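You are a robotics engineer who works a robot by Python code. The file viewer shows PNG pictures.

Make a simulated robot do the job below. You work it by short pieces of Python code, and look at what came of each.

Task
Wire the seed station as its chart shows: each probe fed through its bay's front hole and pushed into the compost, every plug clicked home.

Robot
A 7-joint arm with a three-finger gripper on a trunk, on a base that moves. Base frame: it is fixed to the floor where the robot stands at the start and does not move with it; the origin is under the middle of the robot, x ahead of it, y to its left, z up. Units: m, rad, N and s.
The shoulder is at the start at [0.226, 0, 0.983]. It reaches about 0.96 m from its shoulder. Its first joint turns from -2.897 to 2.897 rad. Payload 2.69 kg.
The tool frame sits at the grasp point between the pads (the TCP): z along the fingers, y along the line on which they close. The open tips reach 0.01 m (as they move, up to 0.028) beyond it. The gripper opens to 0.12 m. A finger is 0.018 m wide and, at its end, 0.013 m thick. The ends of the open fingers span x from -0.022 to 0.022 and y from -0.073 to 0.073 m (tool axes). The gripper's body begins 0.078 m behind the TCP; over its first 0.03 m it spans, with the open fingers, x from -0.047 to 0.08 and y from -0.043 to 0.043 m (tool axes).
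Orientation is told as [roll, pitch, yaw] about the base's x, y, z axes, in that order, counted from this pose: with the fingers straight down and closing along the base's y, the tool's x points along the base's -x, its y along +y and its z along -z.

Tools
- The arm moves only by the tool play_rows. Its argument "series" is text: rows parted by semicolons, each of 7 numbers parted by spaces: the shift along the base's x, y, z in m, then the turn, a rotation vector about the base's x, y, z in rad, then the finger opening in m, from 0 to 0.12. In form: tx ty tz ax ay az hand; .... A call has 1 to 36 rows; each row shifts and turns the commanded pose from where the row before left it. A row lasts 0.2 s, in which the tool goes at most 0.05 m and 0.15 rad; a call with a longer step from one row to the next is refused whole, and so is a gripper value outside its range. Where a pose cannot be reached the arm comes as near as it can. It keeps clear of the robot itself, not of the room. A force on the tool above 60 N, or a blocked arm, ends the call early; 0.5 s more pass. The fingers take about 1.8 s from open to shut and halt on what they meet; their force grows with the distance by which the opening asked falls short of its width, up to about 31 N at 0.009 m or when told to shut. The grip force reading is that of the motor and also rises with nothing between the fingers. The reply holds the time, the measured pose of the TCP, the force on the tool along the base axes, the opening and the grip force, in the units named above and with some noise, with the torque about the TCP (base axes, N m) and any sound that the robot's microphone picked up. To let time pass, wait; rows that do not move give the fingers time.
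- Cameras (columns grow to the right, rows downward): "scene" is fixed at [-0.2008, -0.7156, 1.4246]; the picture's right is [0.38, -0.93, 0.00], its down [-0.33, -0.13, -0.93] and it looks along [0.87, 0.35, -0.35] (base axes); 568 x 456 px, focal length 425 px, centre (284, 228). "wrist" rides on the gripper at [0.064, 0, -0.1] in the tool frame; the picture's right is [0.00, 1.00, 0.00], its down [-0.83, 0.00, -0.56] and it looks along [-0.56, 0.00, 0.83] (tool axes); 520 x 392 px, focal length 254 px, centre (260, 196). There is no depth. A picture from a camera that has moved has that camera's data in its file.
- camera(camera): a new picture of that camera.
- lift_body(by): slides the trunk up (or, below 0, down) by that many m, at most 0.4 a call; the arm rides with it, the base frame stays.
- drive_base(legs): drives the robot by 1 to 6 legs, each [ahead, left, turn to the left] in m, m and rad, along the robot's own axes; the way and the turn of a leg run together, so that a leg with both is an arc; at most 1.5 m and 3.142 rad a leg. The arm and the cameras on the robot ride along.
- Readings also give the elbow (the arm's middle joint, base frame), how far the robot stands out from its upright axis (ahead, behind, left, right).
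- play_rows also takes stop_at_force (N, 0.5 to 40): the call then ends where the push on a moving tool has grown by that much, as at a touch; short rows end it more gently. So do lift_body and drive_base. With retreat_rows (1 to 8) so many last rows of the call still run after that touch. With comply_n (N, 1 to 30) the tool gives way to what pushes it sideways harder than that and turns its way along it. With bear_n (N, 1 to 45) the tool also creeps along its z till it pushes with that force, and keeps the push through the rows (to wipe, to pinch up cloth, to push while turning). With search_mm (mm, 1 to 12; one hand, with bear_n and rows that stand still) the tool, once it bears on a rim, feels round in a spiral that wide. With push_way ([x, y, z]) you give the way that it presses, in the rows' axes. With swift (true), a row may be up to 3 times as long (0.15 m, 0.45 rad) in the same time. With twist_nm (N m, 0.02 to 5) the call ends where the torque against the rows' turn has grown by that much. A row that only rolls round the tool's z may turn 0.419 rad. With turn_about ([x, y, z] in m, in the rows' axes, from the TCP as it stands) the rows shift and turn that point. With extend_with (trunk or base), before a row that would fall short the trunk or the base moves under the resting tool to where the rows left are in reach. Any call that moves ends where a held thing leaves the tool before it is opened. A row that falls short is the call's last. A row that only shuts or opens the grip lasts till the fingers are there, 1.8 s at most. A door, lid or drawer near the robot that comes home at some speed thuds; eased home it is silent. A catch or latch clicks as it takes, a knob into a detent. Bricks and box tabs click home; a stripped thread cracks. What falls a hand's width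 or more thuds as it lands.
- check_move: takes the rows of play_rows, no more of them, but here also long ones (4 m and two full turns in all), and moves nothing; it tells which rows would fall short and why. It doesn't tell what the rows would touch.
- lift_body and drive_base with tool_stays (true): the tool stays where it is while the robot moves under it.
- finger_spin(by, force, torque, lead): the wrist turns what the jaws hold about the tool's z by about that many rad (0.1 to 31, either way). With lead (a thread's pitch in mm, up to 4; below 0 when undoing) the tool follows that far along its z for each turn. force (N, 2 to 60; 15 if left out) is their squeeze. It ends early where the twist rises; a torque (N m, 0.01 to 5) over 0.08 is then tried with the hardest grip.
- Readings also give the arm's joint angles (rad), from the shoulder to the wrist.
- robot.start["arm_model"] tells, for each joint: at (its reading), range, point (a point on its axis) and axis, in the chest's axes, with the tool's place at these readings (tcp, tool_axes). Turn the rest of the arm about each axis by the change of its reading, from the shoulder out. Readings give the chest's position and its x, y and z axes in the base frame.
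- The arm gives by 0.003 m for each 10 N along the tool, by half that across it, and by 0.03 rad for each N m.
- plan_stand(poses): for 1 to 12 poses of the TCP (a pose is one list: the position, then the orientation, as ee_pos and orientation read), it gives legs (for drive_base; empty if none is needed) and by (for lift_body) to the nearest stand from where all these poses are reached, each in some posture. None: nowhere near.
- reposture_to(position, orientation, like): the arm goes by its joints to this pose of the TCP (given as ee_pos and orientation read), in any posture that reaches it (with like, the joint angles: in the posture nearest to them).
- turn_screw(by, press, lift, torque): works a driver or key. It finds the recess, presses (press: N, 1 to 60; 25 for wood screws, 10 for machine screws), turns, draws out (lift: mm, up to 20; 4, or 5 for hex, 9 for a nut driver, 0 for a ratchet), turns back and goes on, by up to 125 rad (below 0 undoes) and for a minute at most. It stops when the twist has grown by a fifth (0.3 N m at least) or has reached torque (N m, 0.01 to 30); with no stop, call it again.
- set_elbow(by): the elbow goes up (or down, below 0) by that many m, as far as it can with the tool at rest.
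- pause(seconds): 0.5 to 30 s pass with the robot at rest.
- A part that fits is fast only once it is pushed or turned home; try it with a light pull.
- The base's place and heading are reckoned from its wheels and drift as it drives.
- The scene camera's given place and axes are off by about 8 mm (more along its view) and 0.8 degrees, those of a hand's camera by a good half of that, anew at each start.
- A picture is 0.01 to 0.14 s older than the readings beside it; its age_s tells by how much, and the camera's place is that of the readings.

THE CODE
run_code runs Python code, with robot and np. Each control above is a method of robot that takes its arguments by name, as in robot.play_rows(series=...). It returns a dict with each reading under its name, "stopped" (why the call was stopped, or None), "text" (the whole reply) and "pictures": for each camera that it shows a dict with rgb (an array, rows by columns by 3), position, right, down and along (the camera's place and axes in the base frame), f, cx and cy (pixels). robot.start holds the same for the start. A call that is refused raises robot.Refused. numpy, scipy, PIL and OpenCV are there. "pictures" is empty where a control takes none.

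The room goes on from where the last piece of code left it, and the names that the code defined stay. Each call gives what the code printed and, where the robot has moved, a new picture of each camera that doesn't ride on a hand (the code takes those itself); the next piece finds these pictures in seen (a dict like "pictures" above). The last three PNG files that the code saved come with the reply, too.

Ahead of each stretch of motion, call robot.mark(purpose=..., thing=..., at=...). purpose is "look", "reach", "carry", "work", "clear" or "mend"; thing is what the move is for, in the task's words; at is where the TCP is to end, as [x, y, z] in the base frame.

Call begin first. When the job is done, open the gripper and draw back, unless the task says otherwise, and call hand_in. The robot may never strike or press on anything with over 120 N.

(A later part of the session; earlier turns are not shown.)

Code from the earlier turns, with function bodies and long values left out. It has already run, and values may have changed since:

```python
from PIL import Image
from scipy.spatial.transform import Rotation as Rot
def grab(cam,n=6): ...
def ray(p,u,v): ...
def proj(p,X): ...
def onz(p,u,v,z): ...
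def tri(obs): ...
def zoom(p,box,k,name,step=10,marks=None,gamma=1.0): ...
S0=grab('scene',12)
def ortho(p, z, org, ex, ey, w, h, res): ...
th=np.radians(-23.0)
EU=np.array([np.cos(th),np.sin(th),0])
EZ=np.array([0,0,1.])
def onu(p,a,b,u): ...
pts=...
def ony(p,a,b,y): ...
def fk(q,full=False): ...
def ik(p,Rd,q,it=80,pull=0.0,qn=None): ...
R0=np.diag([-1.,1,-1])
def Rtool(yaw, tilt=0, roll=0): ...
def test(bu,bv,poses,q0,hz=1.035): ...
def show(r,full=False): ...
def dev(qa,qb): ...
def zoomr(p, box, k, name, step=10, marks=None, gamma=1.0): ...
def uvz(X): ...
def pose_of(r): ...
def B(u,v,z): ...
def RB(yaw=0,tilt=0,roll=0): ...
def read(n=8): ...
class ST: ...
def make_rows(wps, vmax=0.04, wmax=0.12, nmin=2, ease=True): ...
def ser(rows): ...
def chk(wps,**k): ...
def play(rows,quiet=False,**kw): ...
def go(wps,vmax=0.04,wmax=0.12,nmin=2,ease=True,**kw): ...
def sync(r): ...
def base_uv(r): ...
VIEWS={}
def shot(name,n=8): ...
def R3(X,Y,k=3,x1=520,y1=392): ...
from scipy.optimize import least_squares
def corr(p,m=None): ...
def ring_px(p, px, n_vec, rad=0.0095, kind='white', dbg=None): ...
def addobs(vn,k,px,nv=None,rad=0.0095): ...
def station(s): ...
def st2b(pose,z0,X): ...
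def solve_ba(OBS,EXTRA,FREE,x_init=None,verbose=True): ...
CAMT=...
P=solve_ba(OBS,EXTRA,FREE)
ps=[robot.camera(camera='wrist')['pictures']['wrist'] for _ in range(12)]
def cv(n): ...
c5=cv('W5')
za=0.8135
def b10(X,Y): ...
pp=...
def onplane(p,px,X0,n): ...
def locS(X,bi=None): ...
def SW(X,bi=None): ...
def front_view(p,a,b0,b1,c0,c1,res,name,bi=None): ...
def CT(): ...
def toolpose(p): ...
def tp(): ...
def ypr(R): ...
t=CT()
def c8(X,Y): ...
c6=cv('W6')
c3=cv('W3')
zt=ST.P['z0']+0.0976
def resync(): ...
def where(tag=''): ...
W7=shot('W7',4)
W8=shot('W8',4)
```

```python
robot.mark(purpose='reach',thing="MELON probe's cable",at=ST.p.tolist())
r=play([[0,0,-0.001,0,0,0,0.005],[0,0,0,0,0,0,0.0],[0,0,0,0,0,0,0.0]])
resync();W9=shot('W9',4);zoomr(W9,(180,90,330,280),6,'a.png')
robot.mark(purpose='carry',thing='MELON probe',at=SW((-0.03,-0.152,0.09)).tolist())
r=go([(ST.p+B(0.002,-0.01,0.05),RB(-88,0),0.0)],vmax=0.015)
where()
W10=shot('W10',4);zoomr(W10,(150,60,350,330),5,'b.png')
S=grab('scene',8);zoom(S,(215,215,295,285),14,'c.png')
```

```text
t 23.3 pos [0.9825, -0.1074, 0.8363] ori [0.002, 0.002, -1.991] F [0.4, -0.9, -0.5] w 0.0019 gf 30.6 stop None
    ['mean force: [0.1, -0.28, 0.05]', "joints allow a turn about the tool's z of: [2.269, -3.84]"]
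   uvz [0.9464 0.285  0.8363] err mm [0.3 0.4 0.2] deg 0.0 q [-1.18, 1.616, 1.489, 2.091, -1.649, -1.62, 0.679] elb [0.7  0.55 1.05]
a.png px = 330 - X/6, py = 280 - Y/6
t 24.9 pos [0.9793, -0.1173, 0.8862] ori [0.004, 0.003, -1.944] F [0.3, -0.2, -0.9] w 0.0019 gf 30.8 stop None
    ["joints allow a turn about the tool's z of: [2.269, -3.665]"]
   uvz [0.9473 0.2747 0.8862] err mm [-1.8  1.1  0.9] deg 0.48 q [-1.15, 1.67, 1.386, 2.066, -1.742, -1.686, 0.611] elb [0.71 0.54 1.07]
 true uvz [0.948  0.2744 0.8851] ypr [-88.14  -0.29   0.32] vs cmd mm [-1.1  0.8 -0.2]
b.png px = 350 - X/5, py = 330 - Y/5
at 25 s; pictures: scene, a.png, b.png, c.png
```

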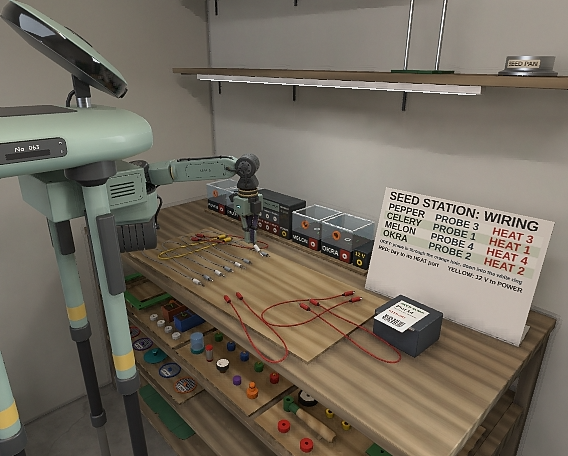

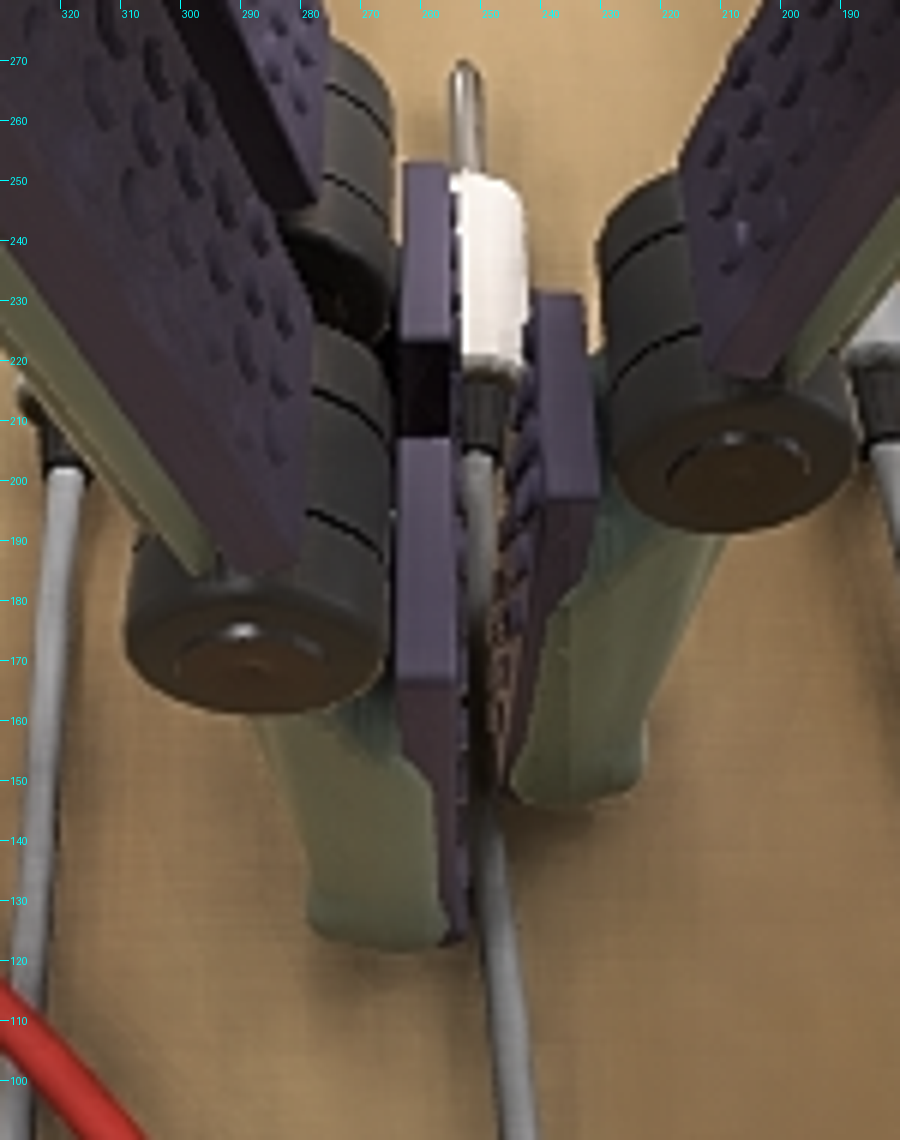

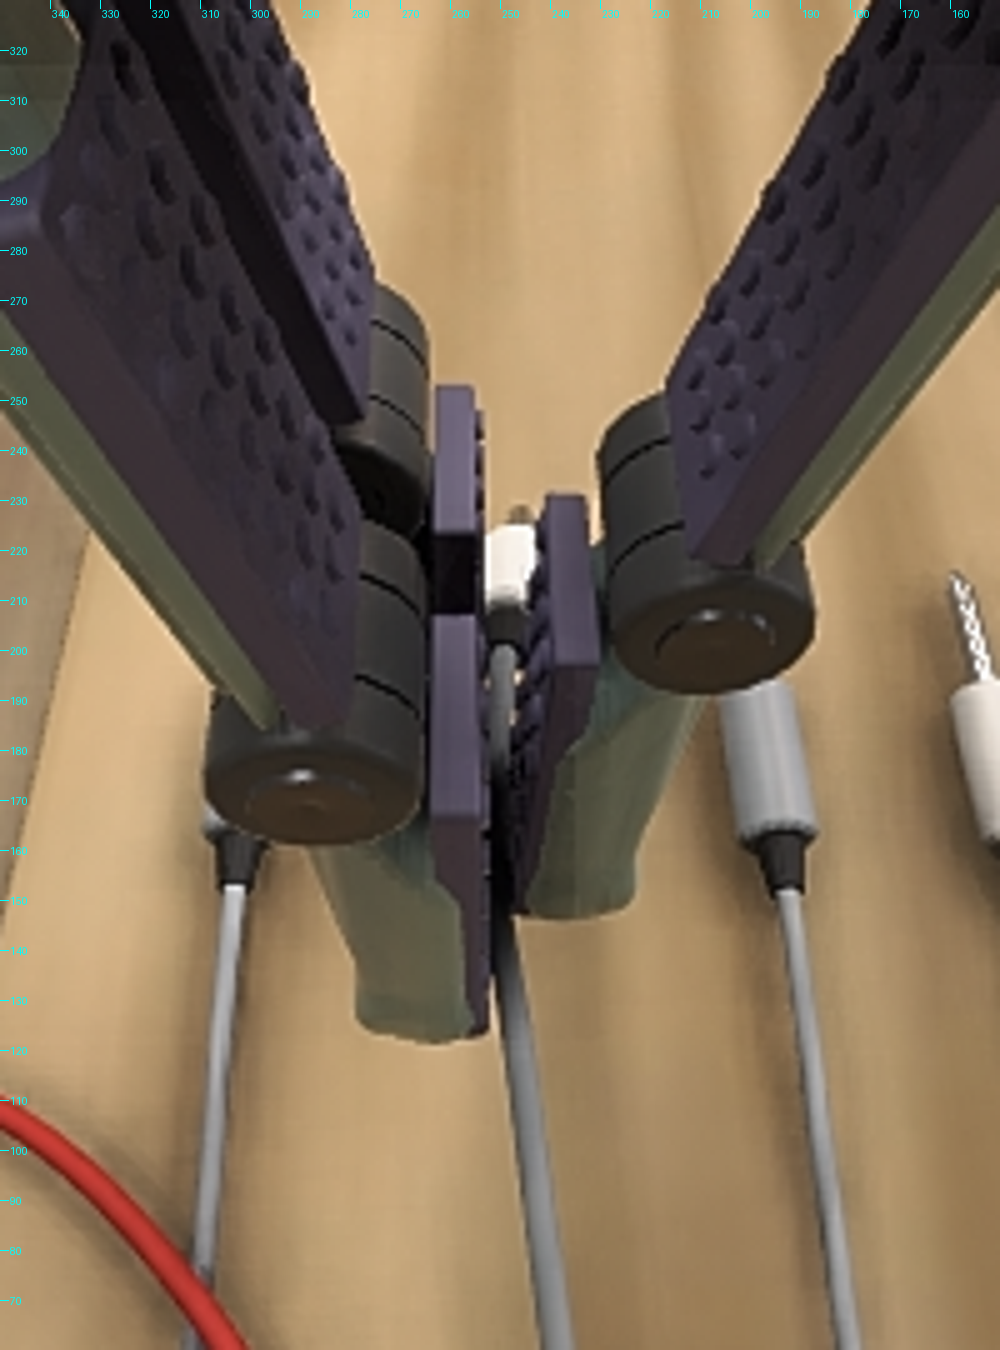

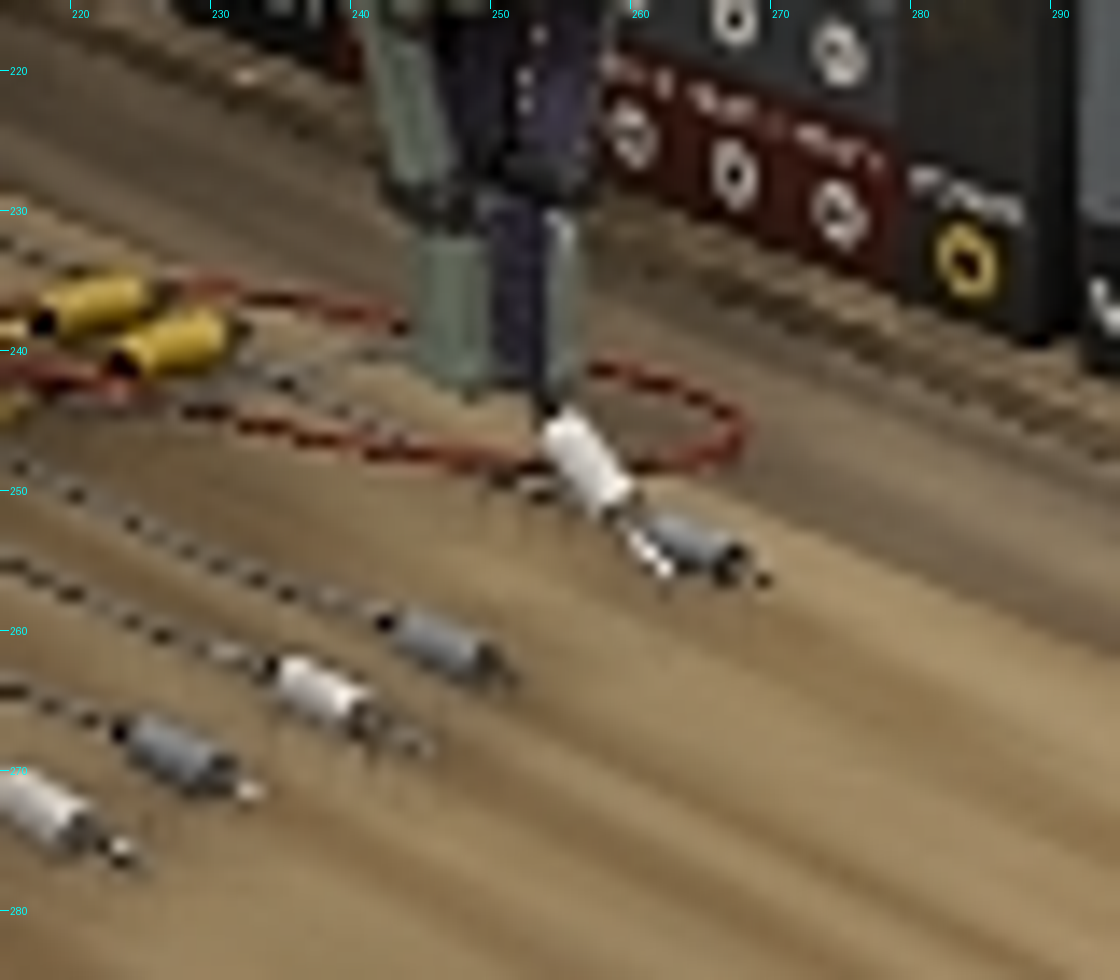

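```python
# scene camera: fit its mount to the station as it stands in the present odometry frame
def fit_scene(S,keys=None):
    F=station(ST.P['s']);ks=[k for k in pts if k in F and (keys is None or k in keys)]
    def res(m):
        c=corr(S,m);return np.r_[np.ravel([(proj(c,SW(F[k]))-pts[k])/.25 for k in ks]),m/[.008,.008,.012,.014,.014,.014]]
    s=least_squares(res,np.zeros(6),x_scale=.001);print('scene mount',s.x,'rms px',np.sqrt(np.mean(s.fun[:-6]**2))*.25);return s.x
ST.sm=fit_scene(S0)
def sc(S): return corr(S,ST.sm)
def on_sphere(p,px,C,r,far=True):
    o,dv=ray(p,*px);b=(C-o)@dv;h=r*r-np.linalg.norm(C-o)**2+b*b
    return o+dv*(b+(1 if far else -1)*np.sqrt(max(h,0)))
x,R=toolpose(W10);c=corr(W10)
for n,a,b in [('tip',(246,229),(215+672/14,215+574/14)),('body rear',(248.7,207),(215+556/14,215+420/14))]:
    X,e=tri([(c,*a),(sc(S),*b)]);print(n,R.T@(X-x),e)
rel=onplane(CT(),(249.3,201),np.array([0,0,.0245]),EZ);tip=on_sphere(CT(),(246,229),rel,0.060);print(rel,tip,np.degrees(np.arctan2(tip[2]-rel[2],rel[0]-tip[0])))
HOLE={k:np.array([-0.002,station(ST.P['s'])['r'+k][1],0.0655]) for k in 'MOCP'}
print(HOLE)
def RS(yaw=0,tilt=0,roll=0): return RB(yaw+np.degrees(ST.P['bp'][ST.base][2]),tilt,roll)
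Rg=RS(0,45);relT=np.array([-0.0245,0,0.0245])
pg=SW(HOLE['M']+[-0.078,0,0.003])-Rg@relT
wp_=[(B(0.975,0.235,0.925),RS(-50,18),0),(pg,Rg,0)]
print(uvz(pg));chk(wp_)
robot.mark(purpose='carry',thing='MELON probe',at=(pg+0.075*EU).tolist())
r=go(wp_,vmax=0.03,wmax=0.11)
where()
W11=shot('W11',4);zoomr(W11,(150,100,350,330),5,'b.png')
S=grab('scene',8);zoom(S,(250,190,330,260),14,'c.png')
```

```text
scene mount [ 0.0029  0.0018 -0.0072 -0.0087  0.0055 -0.0076] rms px 0.08156615246676574
tip [-0.0738 -0.0065  0.0543] [0.00015951726611618873, 0.00015951726611612994]
body rear [-0.0319 -0.0029  0.0285] [0.0010018276743217298, 0.0010018276743219174]
[-0.0252 -0.0014  0.0245] [-0.0758 -0.0065  0.0564] 32.212933206806866
{'M': array([-0.002 , -0.1522,  0.0655]), 'O': array([-0.002 , -0.2912,  0.0655]), 'C': array([-0.002 ,  0.2329,  0.0655]), 'P': array([-0.002 ,  0.3718,  0.0655])}
[1.0212 0.1913 0.8975]
every row is in reach
t 28.9 pos [1.0143, -0.2218, 0.8969] ori [0.007, -0.784, -0.411] F [1.0, 0.6, 0.3] w 0.0019 gf 31.3 stop None
    ["joints allow a turn about the tool's z of: [4.712, -2.443]"]
   uvz [1.0203 0.1922 0.8969] err mm [-0.9  0.9 -0.6] deg 0.57 q [-1.091, 1.614, 1.475, 2.396, -0.909, -1.408, -1.353] elb [0.73 0.53 1.05]
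 true uvz [1.0212 0.1918 0.897 ] ypr [-0.09 44.93  0.03] vs cmd mm [-0.   0.5 -0.5]
b.png px = 350 - X/5, py = 330 - Y/5
at 29 s; pictures: scene, b.png, c.png
```

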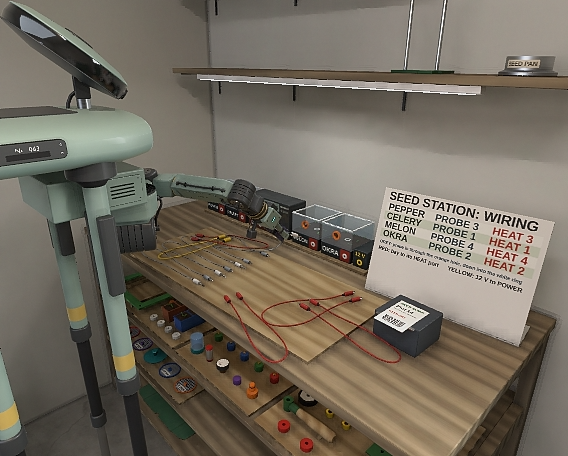

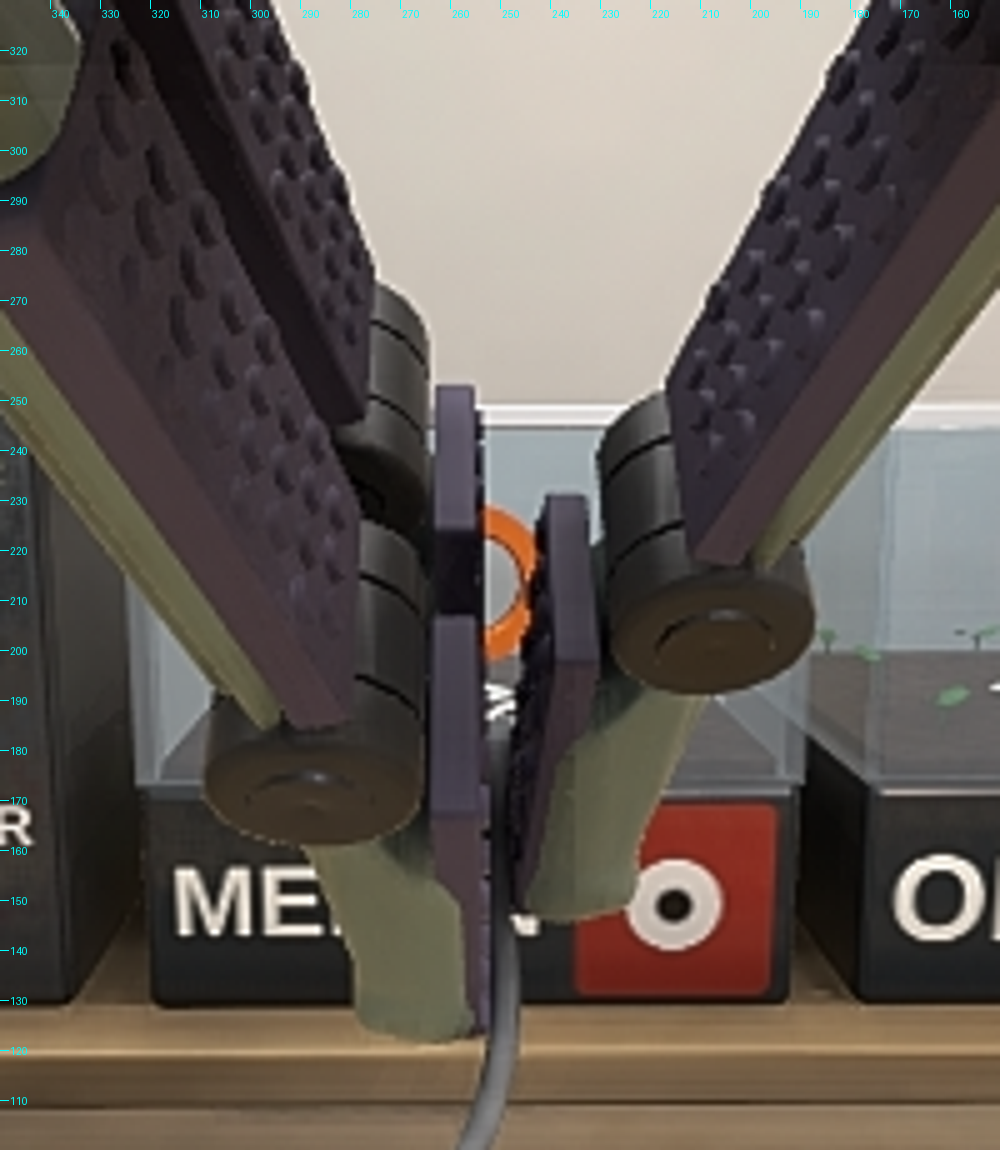

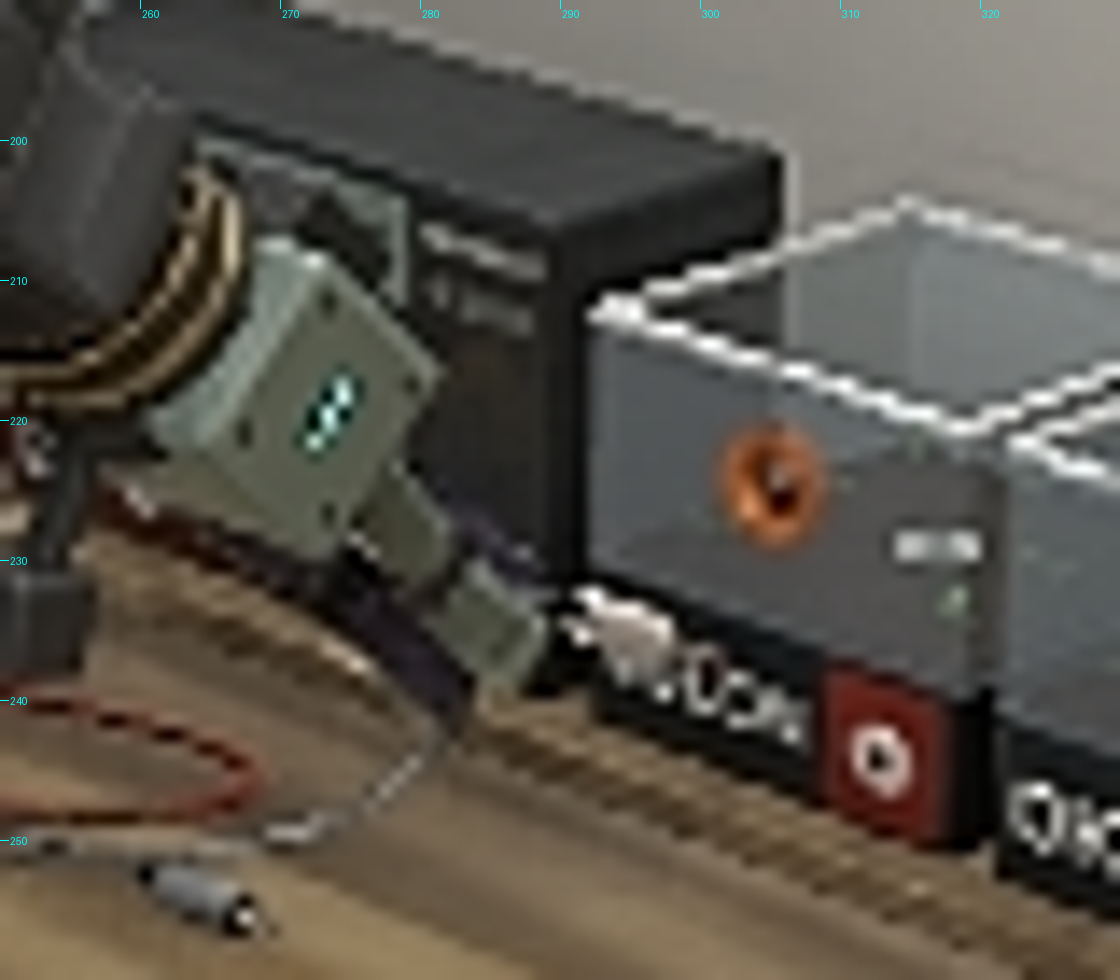

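```python
zoomr(W11,(195,135,285,235),12,'a.png',gamma=0.6)
S11=grab('scene',16)
df=dict(S11);df['rgb']=np.clip(128+2*(S11['rgb'].astype(int)-S0['rgb'].astype(int)),0,255).astype(np.uint8)
x,R=toolpose(W11)
mk=[proj(sc(S11),x+R@np.array(a)) for a in [(-.022,0.0015,.026),(-.009,-.0015,.026),(.022,.0015,.026),(-.0245,0,.0245),(-.067,0,.067)]]
zoom(S11,(275,218,315,252),28,'b.png',step=5,marks=mk);zoom(df,(275,218,315,252),28,'c.png',step=5)
print(mk)
```

```text
a.png px = 285 - X/12, py = 235 - Y/12
[array([288.4833, 230.0675]), array([287.1705, 233.5106]), array([281.8859, 240.9553]), array([288.9557, 229.3583]), array([301.0385, 225.0378])]
at 29 s; pictures: a.png, b.png, c.png
```

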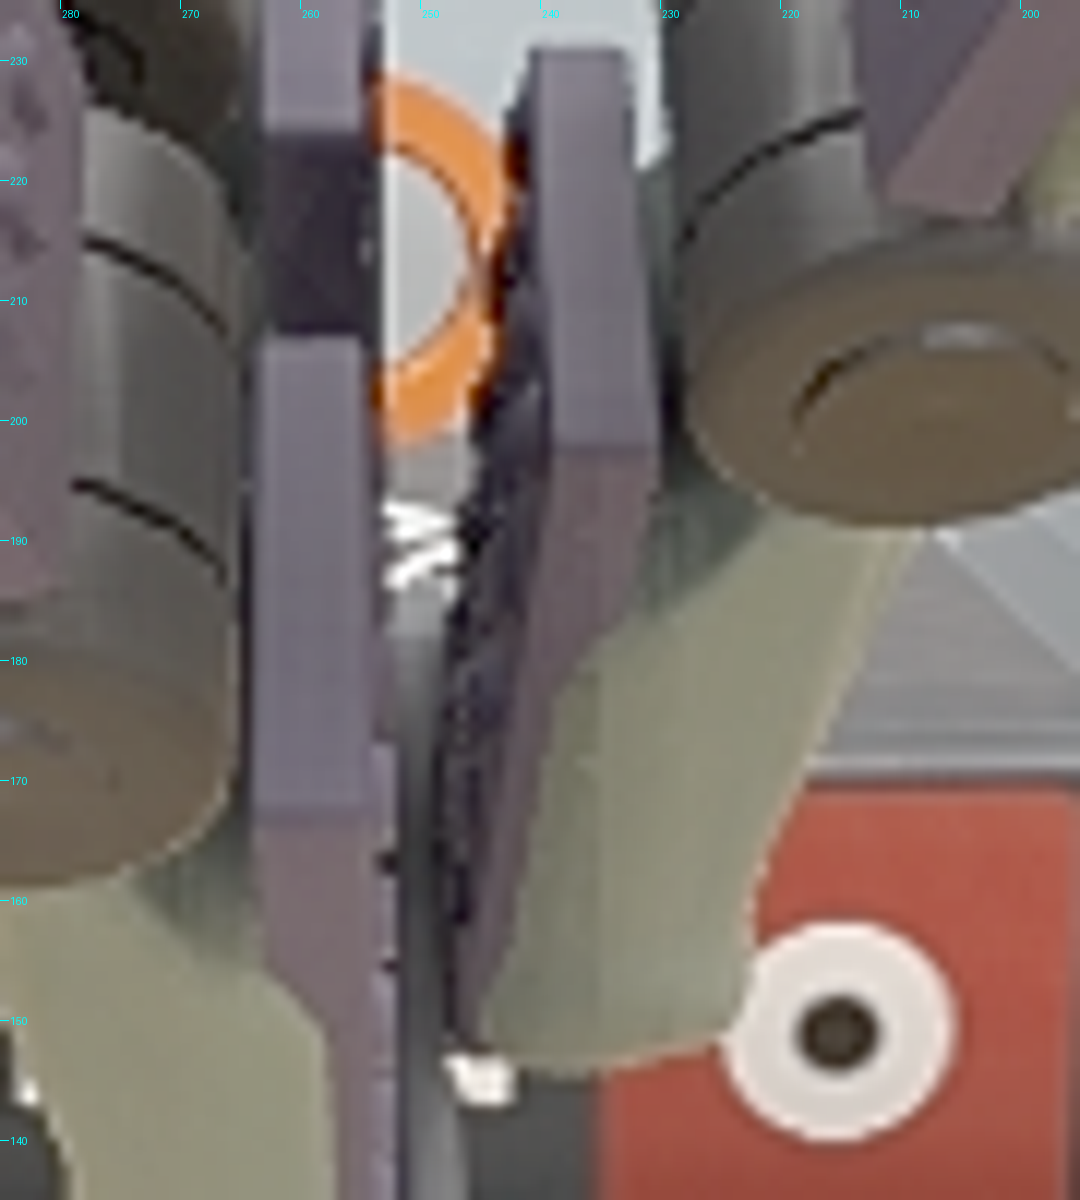

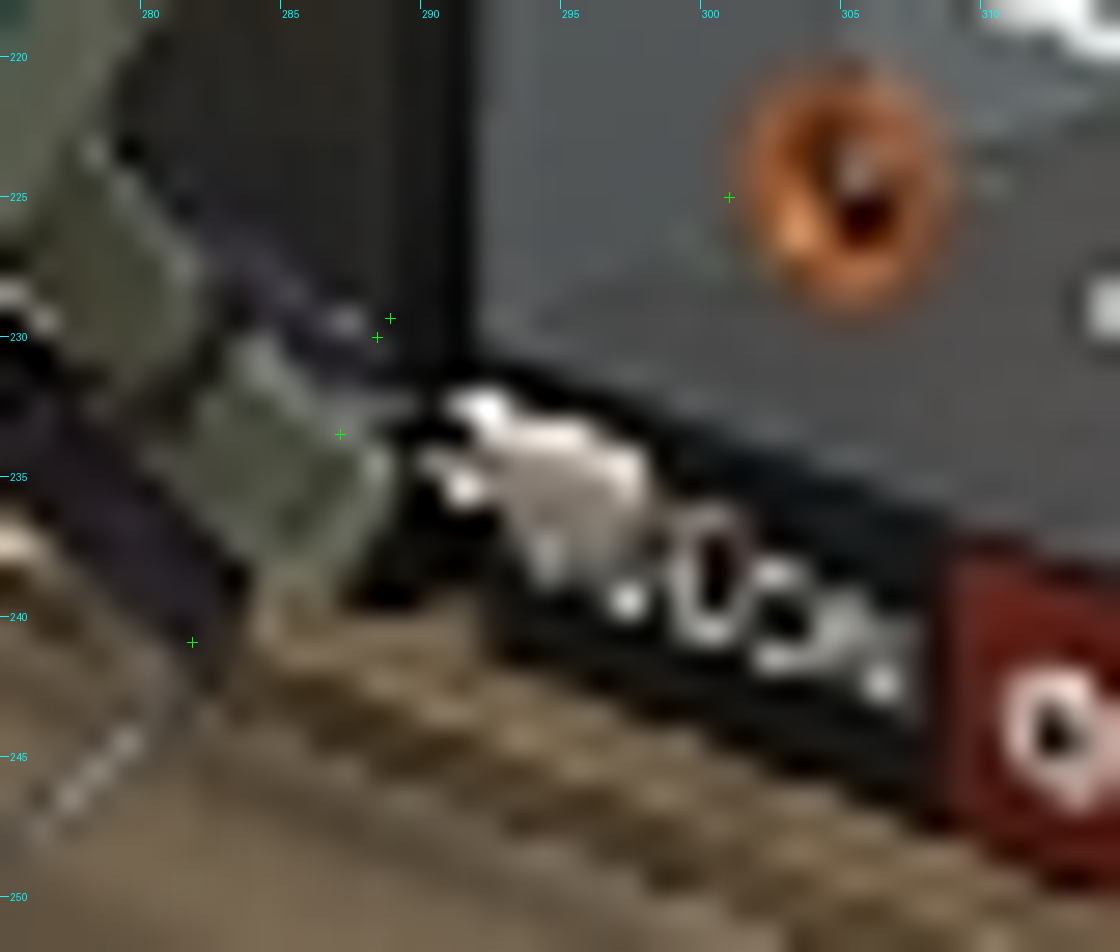

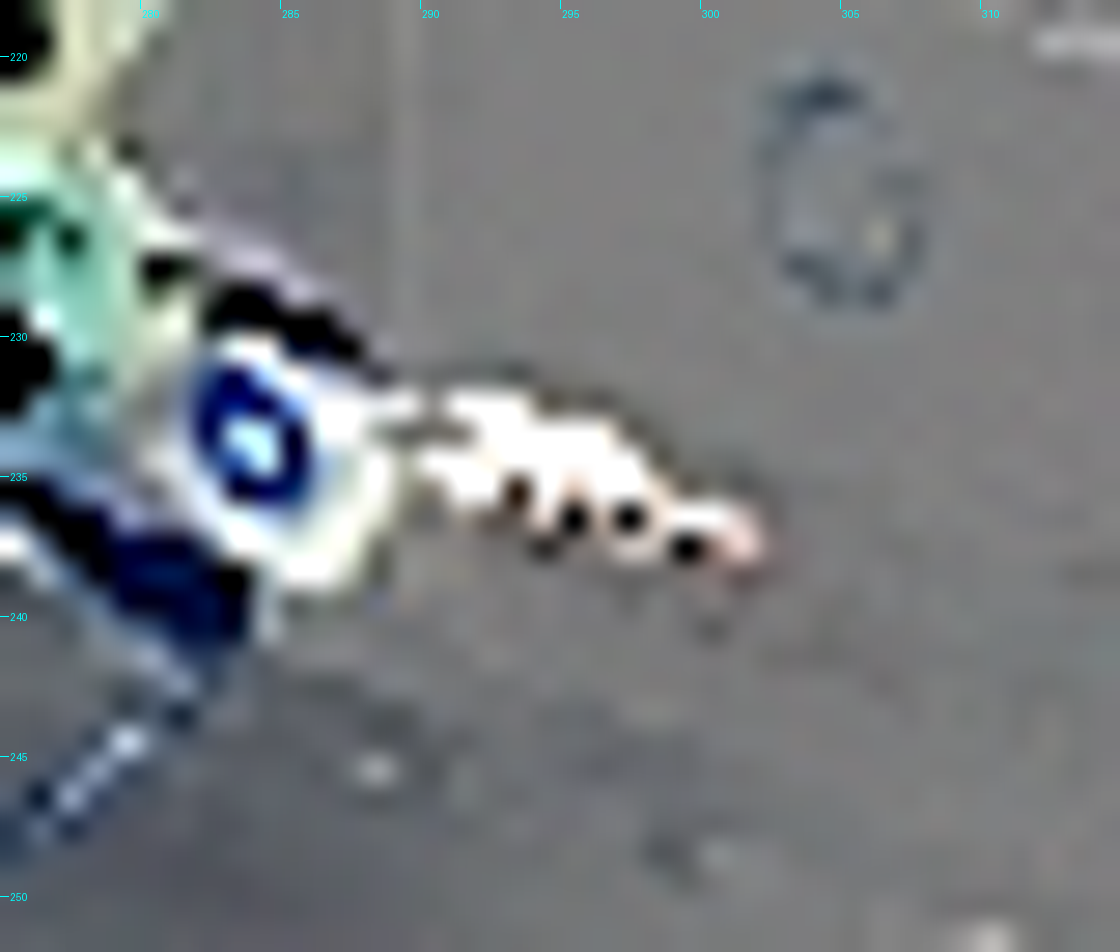

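```python
cs=sc(S11)
for y in (0,-0.004,-0.008,-0.015):
    a=onplane(cs,(289.8,232.6),x+R@np.array([0,-0.001,0]),R[:,1]);b=onplane(cs,(302.3,237.7),x+R@np.array([0,y,0]),R[:,1])
    print(y,'rel',R.T@(a-x),'tip',R.T@(b-x),'len',np.linalg.norm(a-b).round(4),'slope',np.degrees(np.arcsin((a-b)[2]/np.linalg.norm(a-b))).round(1),'px',proj(corr(W11),a).round(1),proj(corr(W11),b).round(1),locS(b))
zoomr(W11,(0,0,520,392),3,'a.png',step=20)
```

```text
0 rel [-0.018  -0.001   0.0357] tip [-0.0374 -0.      0.1084] len 0.0753 slope 30.2 px [250.3 181. ] [254.6 157.8] [-0.0116 -0.1522  0.0176]
-0.004 rel [-0.018  -0.001   0.0357] tip [-0.036  -0.004   0.1036] len 0.0703 slope 30.2 px [250.3 181. ] [249.9 158.8] [-0.0161 -0.1562  0.0201]
-0.008 rel [-0.018  -0.001   0.0357] tip [-0.0347 -0.008   0.0987] len 0.0656 slope 30.1 px [250.3 181. ] [245.  159.9] [-0.0205 -0.1601  0.0225]
-0.015 rel [-0.018  -0.001   0.0357] tip [-0.0323 -0.015   0.0902] len 0.0581 slope 29.5 px [250.3 181. ] [235.9 161.9] [-0.0282 -0.1671  0.0269]
a.png px = 520 - X/3, py = 392 - Y/3
at 29 s; pictures: a.png
```

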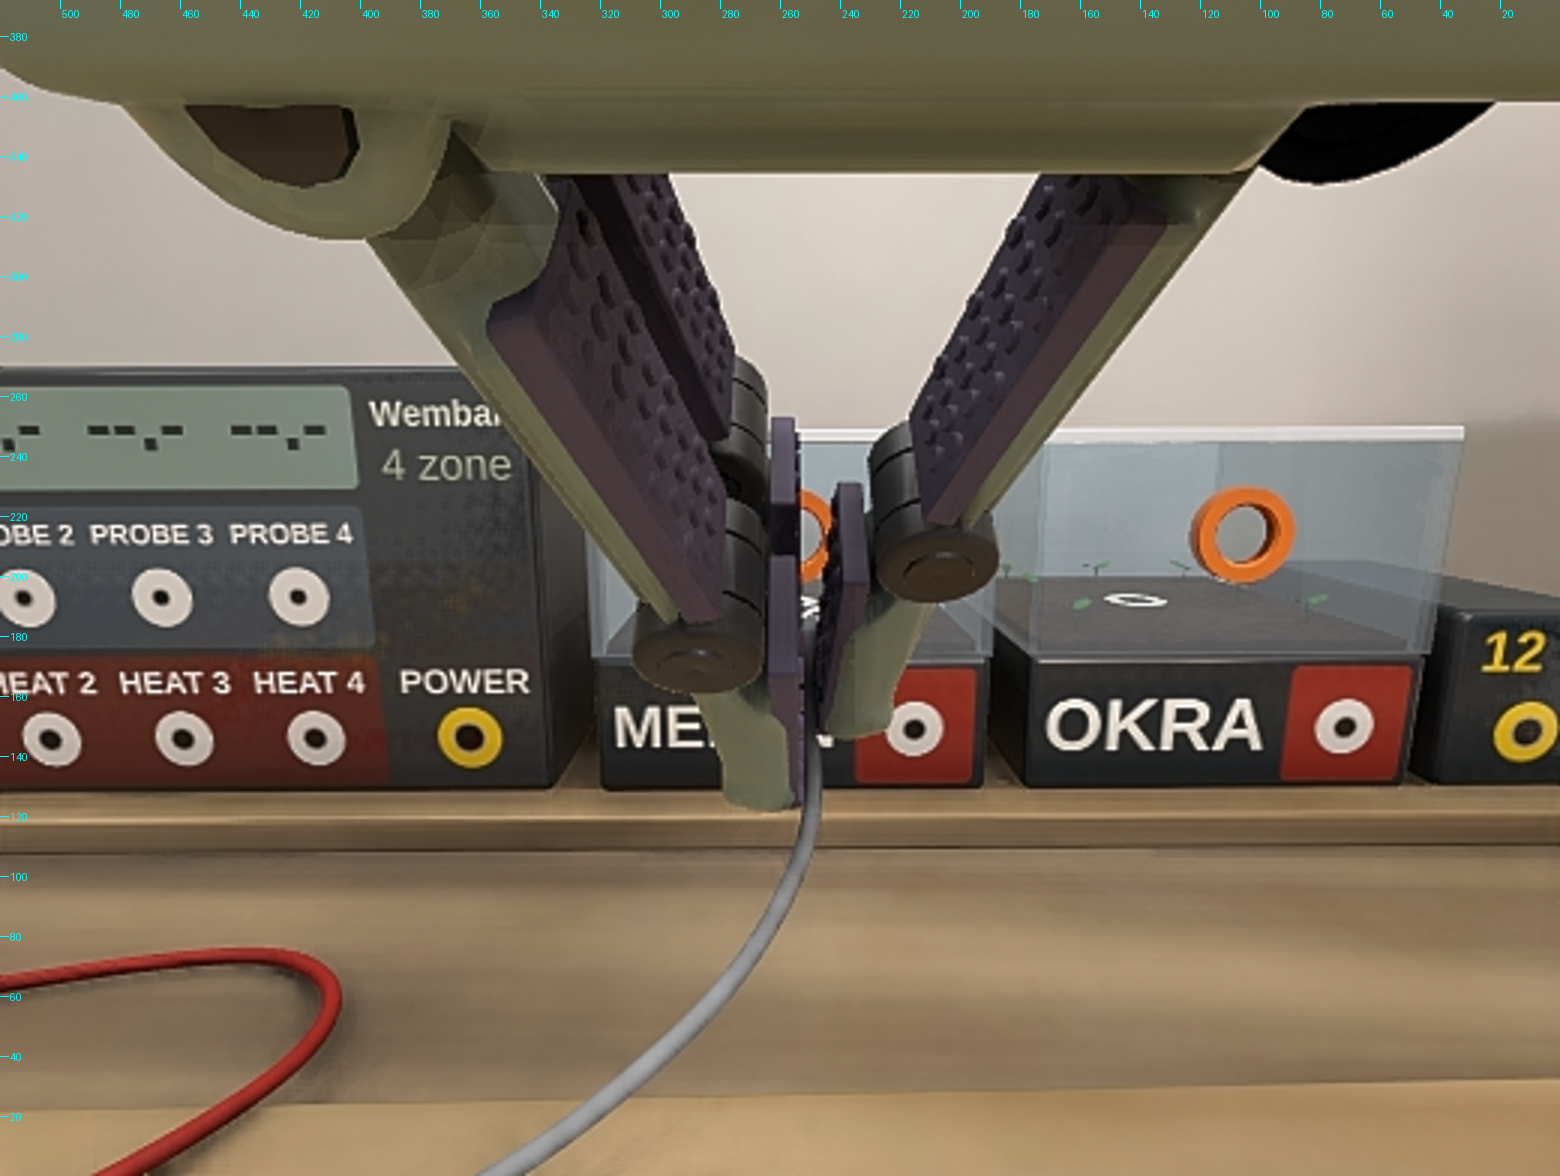

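```python
Rg=RS(11,68);relT=np.array([-0.0165,-0.002,0.037])
pg=SW(HOLE['M']+[-0.072,0,0.012])-Rg@relT
wp_=[(pg,Rg,0)]
print(uvz(pg));chk(wp_)
r=go(wp_,vmax=0.01,wmax=0.07)
x,R=where()
W12=shot('W12',4);zoomr(W12,(170,80,330,260),6,'a.png')
S12=grab('scene',16)
def diff(S,S_=None):
    S_=S0 if S_ is None else S_
    df=dict(S);df['rgb']=np.clip(128+1.2*(S['rgb'].astype(int)-S_['rgb'].astype(int)),0,255).astype(np.uint8);return df
mk=[proj(sc(S12),x+R@relT),proj(sc(S12),SW(HOLE['M']))]
zoom(S12,(278,212,314,242),30,'b.png',step=5,marks=mk);zoom(diff(S12),(278,212,314,242),30,'c.png',step=5)
```

```text
[1.0217 0.1855 0.9051]
every row is in reach
t 31.4 pos [1.0126, -0.2261, 0.9064] ori [0.017, -1.186, -0.22] F [0.1, 0.4, -0.2] w 0.0019 gf 31.4 stop None
    ["joints allow a turn about the tool's z of: [5.236, -2.618]"]
   uvz [1.0204 0.1875 0.9064] err mm [-1.3  2.   1.3] deg 0.38 q [-0.951, 1.583, 1.721, 2.505, -0.291, -1.702, -1.726] elb [0.77 0.5  1.03]
 true uvz [1.022  0.185  0.9057] ypr [10.96 67.88  0.39] vs cmd mm [ 0.2 -0.5  0.6]
a.png px = 330 - X/6, py = 260 - Y/6
at 31 s; pictures: scene, a.png, b.png, c.png
```

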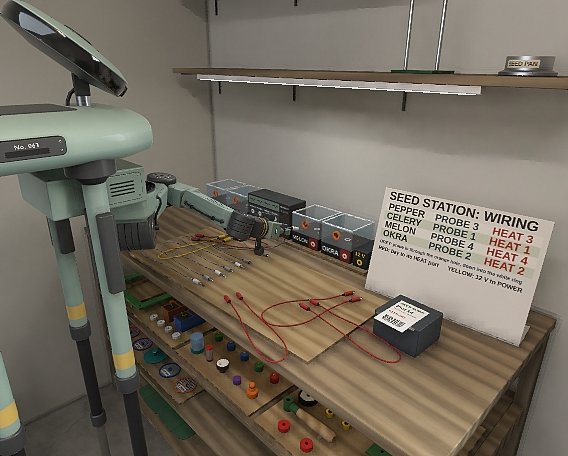

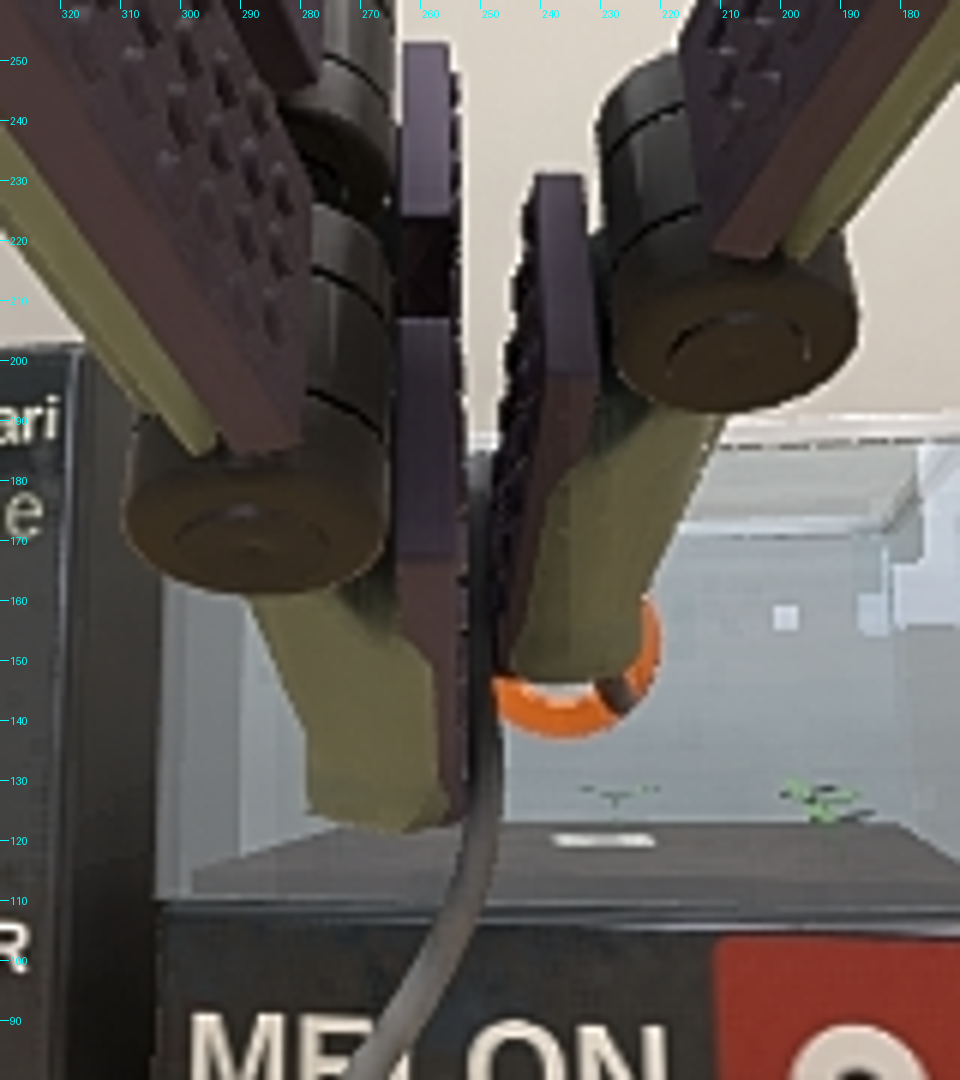

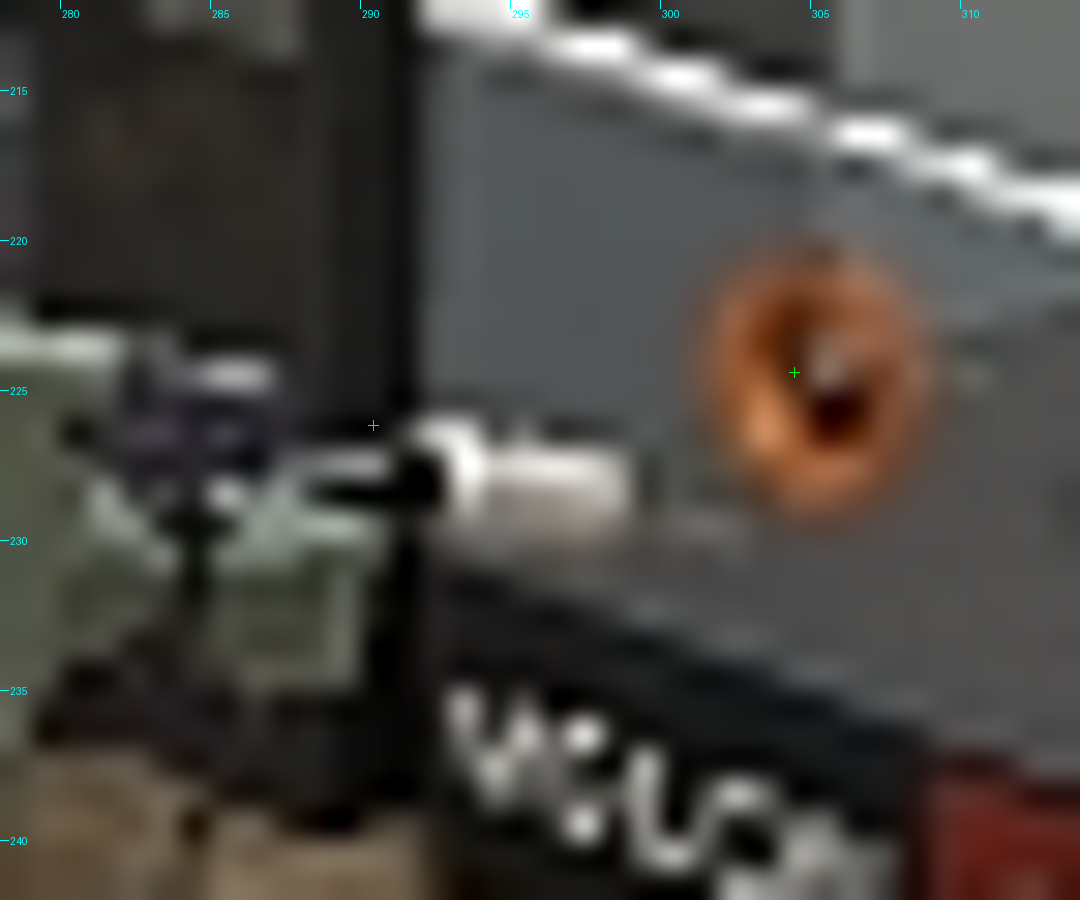

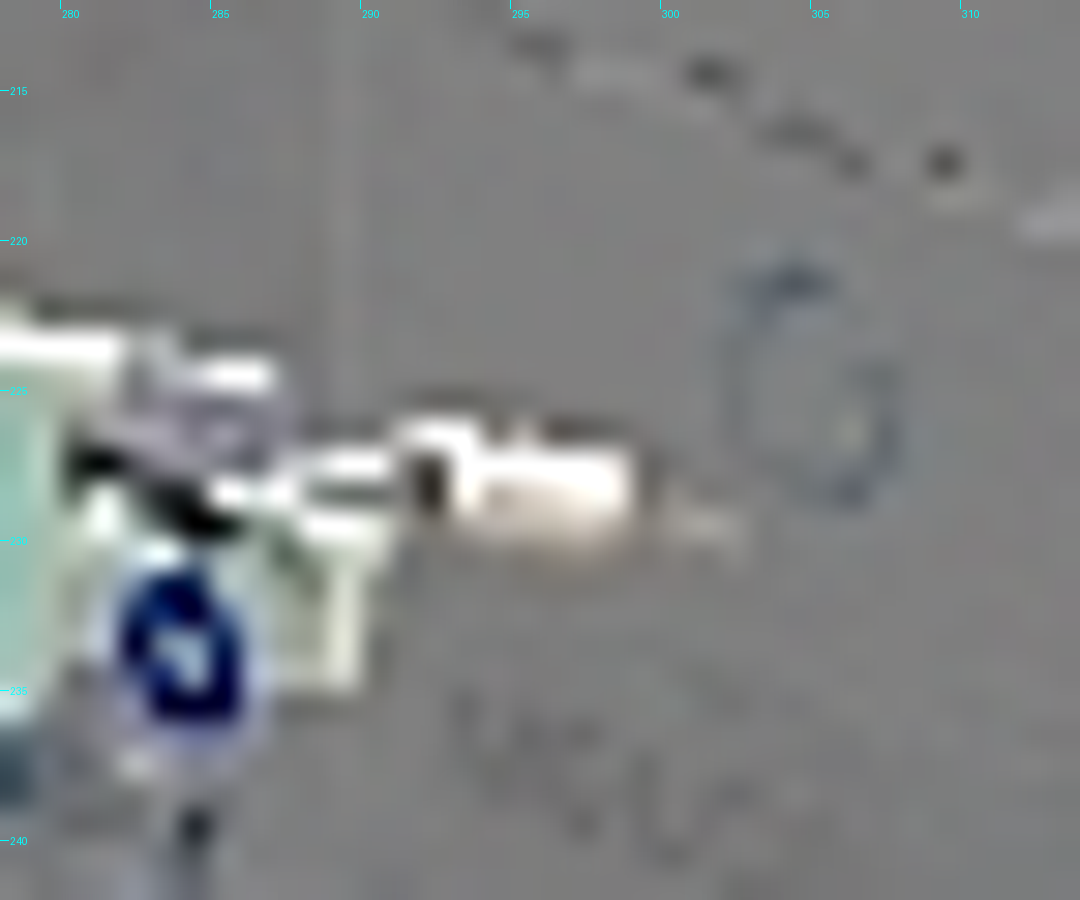

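```python
zoomr(W12,(210,130,260,165),22,'a.png',step=5)
cs=sc(S12);cw=corr(W12)
tip,e=tri([(cw,225.3,141.9),(cs,303,230.1)]);print('tip',locS(tip),R.T@(tip-x),e)
for y in(-0.001,-0.003):
    a=onplane(cs,(291,227.7),x+R@np.array([0,y,0]),R[:,1]);dv=locS(tip)-locS(a)
    print('rel',locS(a),R.T@(a-x),proj(cw,a),'len',np.linalg.norm(dv),'slope',np.degrees(np.arcsin(-dv[2]/np.linalg.norm(dv))),'yaw',np.degrees(np.arctan2(dv[1],dv[0])))
print('hole px',proj(cw,SW(HOLE['M'])))
# hole from the frontal picture W11
front_view(corr(W11),-0.002,-0.36,-0.12,-0.02,0.11,0.00015,'b.png')
```

```text
a.png px = 260 - X/22, py = 165 - Y/22
tip [-0.0235 -0.1642  0.055 ] [-0.0129 -0.0231  0.0893] [0.0017087098119941164, 0.0017087098119941341]
rel [-0.0689 -0.1506  0.0706] [-0.0116 -0.001   0.0446] [250.5052 164.9959] len 0.049865176548354755 slope 18.31176389688706 yaw -16.6884799590432
rel [-0.0716 -0.1532  0.0721] [-0.0117 -0.003   0.0412] [247.1143 167.8081] len 0.052176754551135344 slope 19.14824982643511 yaw -12.924027839386289
hole px [236.8962 152.3713]
b.png b = -0.120 - X*0.00015, c = 0.110 - Y*0.00015
at 31 s; pictures: a.png, b.png
```

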